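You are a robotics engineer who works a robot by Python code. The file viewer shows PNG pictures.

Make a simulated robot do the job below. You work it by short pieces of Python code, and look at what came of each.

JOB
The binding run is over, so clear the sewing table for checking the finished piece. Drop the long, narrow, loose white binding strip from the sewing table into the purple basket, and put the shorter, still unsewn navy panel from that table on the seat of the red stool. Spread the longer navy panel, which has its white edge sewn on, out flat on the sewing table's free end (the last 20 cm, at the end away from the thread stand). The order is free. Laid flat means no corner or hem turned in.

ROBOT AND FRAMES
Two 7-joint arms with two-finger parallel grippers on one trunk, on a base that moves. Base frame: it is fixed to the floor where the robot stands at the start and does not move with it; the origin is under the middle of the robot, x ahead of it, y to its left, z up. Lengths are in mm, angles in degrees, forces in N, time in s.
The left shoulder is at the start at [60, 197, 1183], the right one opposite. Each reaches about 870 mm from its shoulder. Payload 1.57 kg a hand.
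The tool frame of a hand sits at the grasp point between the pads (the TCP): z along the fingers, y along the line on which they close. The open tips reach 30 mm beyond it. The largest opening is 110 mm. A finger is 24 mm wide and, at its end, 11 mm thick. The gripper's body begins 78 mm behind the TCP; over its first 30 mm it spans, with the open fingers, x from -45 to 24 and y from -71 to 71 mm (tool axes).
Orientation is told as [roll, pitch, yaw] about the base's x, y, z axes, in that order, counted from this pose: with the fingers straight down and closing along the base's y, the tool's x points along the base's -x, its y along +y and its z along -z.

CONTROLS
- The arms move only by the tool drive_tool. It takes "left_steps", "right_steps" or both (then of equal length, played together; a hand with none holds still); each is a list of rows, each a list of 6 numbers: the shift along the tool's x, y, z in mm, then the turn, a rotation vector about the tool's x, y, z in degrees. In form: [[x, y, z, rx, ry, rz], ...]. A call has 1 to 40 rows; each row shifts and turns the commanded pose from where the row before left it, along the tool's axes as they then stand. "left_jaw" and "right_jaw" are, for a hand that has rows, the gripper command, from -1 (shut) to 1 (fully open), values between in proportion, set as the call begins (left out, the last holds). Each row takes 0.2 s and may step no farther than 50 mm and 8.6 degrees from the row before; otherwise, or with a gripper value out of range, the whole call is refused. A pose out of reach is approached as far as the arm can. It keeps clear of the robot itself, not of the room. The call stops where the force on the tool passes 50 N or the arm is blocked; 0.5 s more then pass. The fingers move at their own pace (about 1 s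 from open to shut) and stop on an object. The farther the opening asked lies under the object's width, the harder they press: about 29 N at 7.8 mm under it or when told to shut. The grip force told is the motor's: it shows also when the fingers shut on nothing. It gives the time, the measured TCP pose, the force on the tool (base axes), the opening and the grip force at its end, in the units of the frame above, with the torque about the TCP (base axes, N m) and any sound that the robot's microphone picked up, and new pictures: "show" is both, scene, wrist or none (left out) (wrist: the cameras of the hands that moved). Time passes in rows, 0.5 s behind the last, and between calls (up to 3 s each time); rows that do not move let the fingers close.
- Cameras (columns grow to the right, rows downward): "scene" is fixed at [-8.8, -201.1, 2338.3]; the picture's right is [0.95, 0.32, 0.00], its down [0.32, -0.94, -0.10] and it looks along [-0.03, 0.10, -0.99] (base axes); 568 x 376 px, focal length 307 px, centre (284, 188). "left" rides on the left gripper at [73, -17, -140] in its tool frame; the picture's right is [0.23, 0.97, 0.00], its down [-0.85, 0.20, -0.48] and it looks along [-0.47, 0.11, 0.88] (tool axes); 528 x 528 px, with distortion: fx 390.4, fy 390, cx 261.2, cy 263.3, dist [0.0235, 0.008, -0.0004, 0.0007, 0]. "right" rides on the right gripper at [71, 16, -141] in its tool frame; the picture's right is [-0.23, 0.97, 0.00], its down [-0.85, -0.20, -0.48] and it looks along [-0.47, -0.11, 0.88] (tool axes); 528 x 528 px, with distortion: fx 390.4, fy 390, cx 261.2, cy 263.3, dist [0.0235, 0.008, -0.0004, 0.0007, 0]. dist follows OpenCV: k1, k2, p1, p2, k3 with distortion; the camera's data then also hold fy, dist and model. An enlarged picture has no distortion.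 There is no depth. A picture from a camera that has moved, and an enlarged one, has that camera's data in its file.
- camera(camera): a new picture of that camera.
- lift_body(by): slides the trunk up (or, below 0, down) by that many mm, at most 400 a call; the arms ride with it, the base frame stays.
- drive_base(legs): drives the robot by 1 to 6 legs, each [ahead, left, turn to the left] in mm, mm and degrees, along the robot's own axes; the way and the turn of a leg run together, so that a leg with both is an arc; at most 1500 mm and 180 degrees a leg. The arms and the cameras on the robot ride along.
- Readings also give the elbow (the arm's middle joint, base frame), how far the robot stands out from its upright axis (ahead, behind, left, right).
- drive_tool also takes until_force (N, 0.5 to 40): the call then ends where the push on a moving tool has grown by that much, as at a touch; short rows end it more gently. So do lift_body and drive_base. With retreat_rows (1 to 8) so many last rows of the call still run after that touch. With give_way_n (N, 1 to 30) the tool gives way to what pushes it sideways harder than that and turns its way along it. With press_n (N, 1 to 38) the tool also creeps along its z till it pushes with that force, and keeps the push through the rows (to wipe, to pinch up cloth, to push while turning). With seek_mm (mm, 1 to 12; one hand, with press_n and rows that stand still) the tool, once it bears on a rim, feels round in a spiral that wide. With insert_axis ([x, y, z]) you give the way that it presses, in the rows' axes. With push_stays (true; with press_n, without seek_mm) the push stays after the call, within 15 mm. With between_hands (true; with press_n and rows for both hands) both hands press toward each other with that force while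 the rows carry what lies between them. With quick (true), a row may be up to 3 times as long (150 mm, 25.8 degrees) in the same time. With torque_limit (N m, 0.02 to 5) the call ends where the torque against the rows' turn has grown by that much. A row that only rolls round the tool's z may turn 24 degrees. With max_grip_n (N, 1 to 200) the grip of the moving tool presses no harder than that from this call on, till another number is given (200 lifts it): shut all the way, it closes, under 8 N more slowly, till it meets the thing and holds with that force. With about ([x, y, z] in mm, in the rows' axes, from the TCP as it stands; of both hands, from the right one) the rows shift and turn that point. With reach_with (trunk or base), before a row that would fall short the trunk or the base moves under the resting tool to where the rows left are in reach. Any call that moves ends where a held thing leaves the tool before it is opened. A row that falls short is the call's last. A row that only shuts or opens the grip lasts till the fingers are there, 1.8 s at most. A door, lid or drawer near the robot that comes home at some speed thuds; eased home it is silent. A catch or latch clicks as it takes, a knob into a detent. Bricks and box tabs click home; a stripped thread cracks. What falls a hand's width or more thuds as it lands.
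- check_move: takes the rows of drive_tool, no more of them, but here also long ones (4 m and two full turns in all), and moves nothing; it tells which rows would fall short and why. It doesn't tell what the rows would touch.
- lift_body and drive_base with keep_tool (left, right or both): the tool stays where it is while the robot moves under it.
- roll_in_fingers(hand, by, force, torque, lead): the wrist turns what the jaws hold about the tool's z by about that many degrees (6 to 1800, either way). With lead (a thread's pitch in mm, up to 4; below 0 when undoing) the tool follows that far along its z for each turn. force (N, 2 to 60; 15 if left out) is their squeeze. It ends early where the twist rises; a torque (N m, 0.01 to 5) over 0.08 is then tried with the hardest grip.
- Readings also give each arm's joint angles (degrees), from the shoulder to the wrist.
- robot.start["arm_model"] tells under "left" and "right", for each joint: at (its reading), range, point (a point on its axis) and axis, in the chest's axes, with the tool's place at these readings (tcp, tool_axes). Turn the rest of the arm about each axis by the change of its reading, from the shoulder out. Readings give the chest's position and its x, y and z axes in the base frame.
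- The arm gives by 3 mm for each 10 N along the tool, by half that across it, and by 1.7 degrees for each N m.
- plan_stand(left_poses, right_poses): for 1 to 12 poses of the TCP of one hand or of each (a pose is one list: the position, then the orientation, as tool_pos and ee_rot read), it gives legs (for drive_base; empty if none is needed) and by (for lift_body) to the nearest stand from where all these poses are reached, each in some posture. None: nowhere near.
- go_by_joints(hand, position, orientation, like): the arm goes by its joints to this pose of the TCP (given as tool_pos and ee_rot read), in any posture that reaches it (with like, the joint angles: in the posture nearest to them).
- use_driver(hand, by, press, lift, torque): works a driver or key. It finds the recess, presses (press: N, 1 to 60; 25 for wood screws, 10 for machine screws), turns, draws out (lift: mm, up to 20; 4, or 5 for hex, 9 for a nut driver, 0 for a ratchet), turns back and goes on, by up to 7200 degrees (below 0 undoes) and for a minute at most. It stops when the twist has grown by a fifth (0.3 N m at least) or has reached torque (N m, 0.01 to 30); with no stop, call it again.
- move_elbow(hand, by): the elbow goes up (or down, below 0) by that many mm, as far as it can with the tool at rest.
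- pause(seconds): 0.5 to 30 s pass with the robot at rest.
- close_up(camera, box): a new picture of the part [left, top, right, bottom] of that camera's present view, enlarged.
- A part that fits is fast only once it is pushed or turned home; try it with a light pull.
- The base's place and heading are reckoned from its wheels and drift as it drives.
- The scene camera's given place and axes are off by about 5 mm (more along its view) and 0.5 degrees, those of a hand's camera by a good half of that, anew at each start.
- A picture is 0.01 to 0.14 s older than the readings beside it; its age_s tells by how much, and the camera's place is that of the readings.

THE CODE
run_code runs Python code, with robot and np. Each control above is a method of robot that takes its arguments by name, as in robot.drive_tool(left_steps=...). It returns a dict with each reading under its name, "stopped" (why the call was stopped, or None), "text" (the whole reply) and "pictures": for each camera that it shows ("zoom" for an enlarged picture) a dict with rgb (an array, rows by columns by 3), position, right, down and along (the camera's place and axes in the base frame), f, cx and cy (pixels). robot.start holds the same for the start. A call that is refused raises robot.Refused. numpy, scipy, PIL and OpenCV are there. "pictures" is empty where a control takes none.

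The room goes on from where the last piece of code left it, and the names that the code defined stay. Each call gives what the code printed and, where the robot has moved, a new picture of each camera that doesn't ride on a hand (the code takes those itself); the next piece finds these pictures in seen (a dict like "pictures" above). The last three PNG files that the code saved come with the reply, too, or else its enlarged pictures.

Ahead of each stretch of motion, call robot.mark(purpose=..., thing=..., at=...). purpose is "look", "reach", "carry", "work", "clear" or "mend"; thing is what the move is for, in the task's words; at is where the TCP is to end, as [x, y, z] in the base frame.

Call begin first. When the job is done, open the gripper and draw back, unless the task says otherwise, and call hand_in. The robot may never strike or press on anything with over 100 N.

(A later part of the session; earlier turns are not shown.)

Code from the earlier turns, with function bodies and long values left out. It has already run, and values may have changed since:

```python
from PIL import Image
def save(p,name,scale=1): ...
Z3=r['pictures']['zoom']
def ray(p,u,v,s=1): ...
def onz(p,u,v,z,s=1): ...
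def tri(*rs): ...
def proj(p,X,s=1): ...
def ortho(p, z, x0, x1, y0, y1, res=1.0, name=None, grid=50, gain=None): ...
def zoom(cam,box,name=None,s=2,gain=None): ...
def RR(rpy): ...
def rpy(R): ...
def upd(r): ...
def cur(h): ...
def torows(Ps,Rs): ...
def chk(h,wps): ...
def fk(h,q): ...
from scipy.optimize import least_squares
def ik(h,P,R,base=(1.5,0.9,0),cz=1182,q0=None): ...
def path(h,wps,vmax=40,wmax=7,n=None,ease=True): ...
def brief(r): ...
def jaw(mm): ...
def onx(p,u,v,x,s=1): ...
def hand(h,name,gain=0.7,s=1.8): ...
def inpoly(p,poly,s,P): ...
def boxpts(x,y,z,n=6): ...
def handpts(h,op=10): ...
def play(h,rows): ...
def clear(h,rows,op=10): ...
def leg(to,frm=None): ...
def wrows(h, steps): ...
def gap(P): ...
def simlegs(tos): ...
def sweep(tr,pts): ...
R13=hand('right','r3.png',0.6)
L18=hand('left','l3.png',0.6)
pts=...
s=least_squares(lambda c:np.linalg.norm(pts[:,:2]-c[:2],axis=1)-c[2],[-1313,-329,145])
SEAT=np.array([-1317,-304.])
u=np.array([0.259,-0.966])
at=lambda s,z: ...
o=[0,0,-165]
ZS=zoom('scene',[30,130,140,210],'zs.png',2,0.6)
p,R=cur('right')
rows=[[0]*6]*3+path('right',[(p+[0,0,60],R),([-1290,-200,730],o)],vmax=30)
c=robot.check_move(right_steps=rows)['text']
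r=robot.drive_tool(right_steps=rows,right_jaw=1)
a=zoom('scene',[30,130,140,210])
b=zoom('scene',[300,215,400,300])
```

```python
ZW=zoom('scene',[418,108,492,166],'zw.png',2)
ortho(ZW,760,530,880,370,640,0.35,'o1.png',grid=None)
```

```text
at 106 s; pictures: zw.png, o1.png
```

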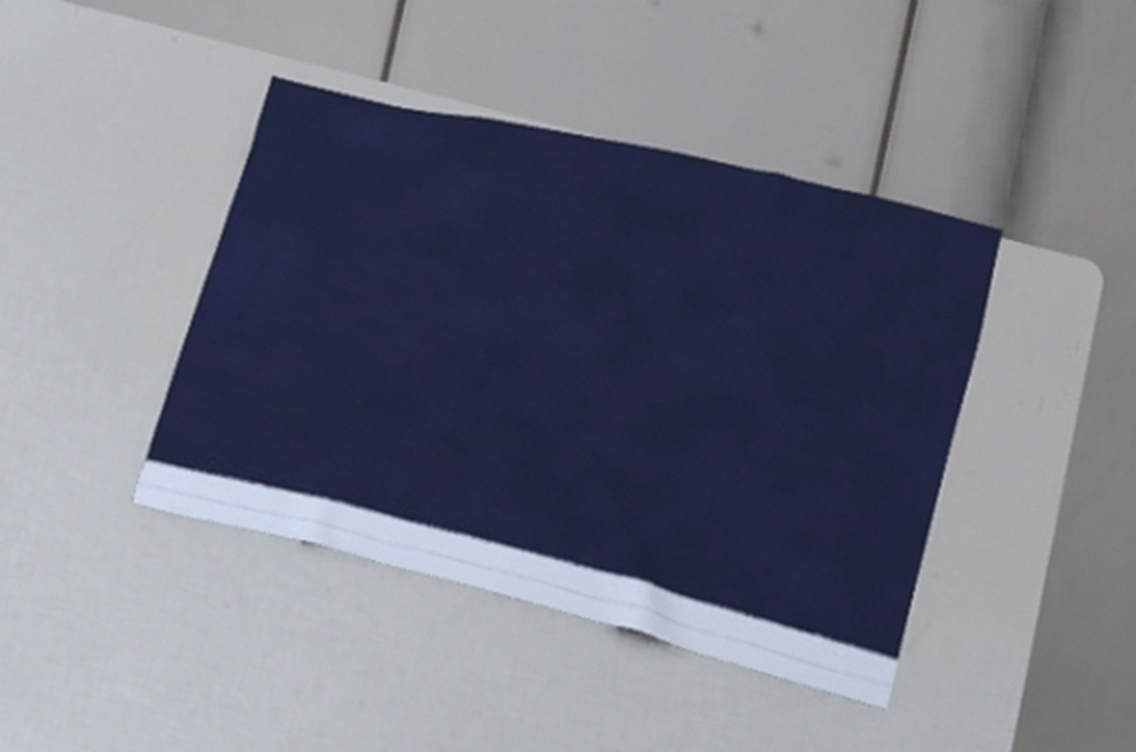

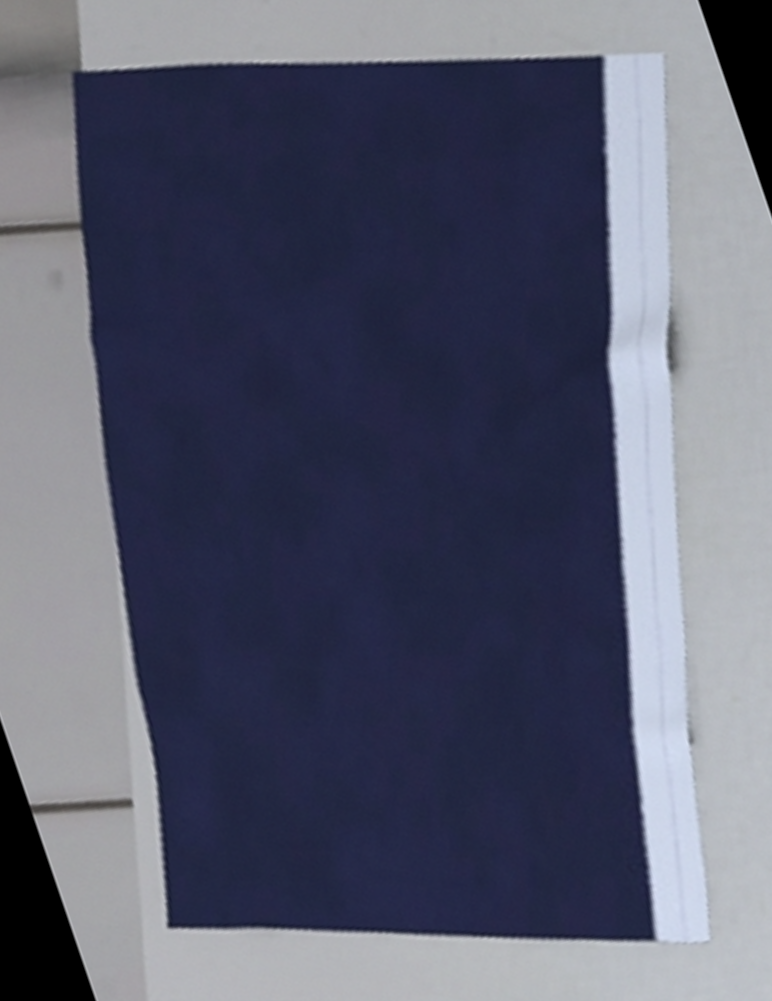

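Request:
hand_in()

```text
Handed in.
```

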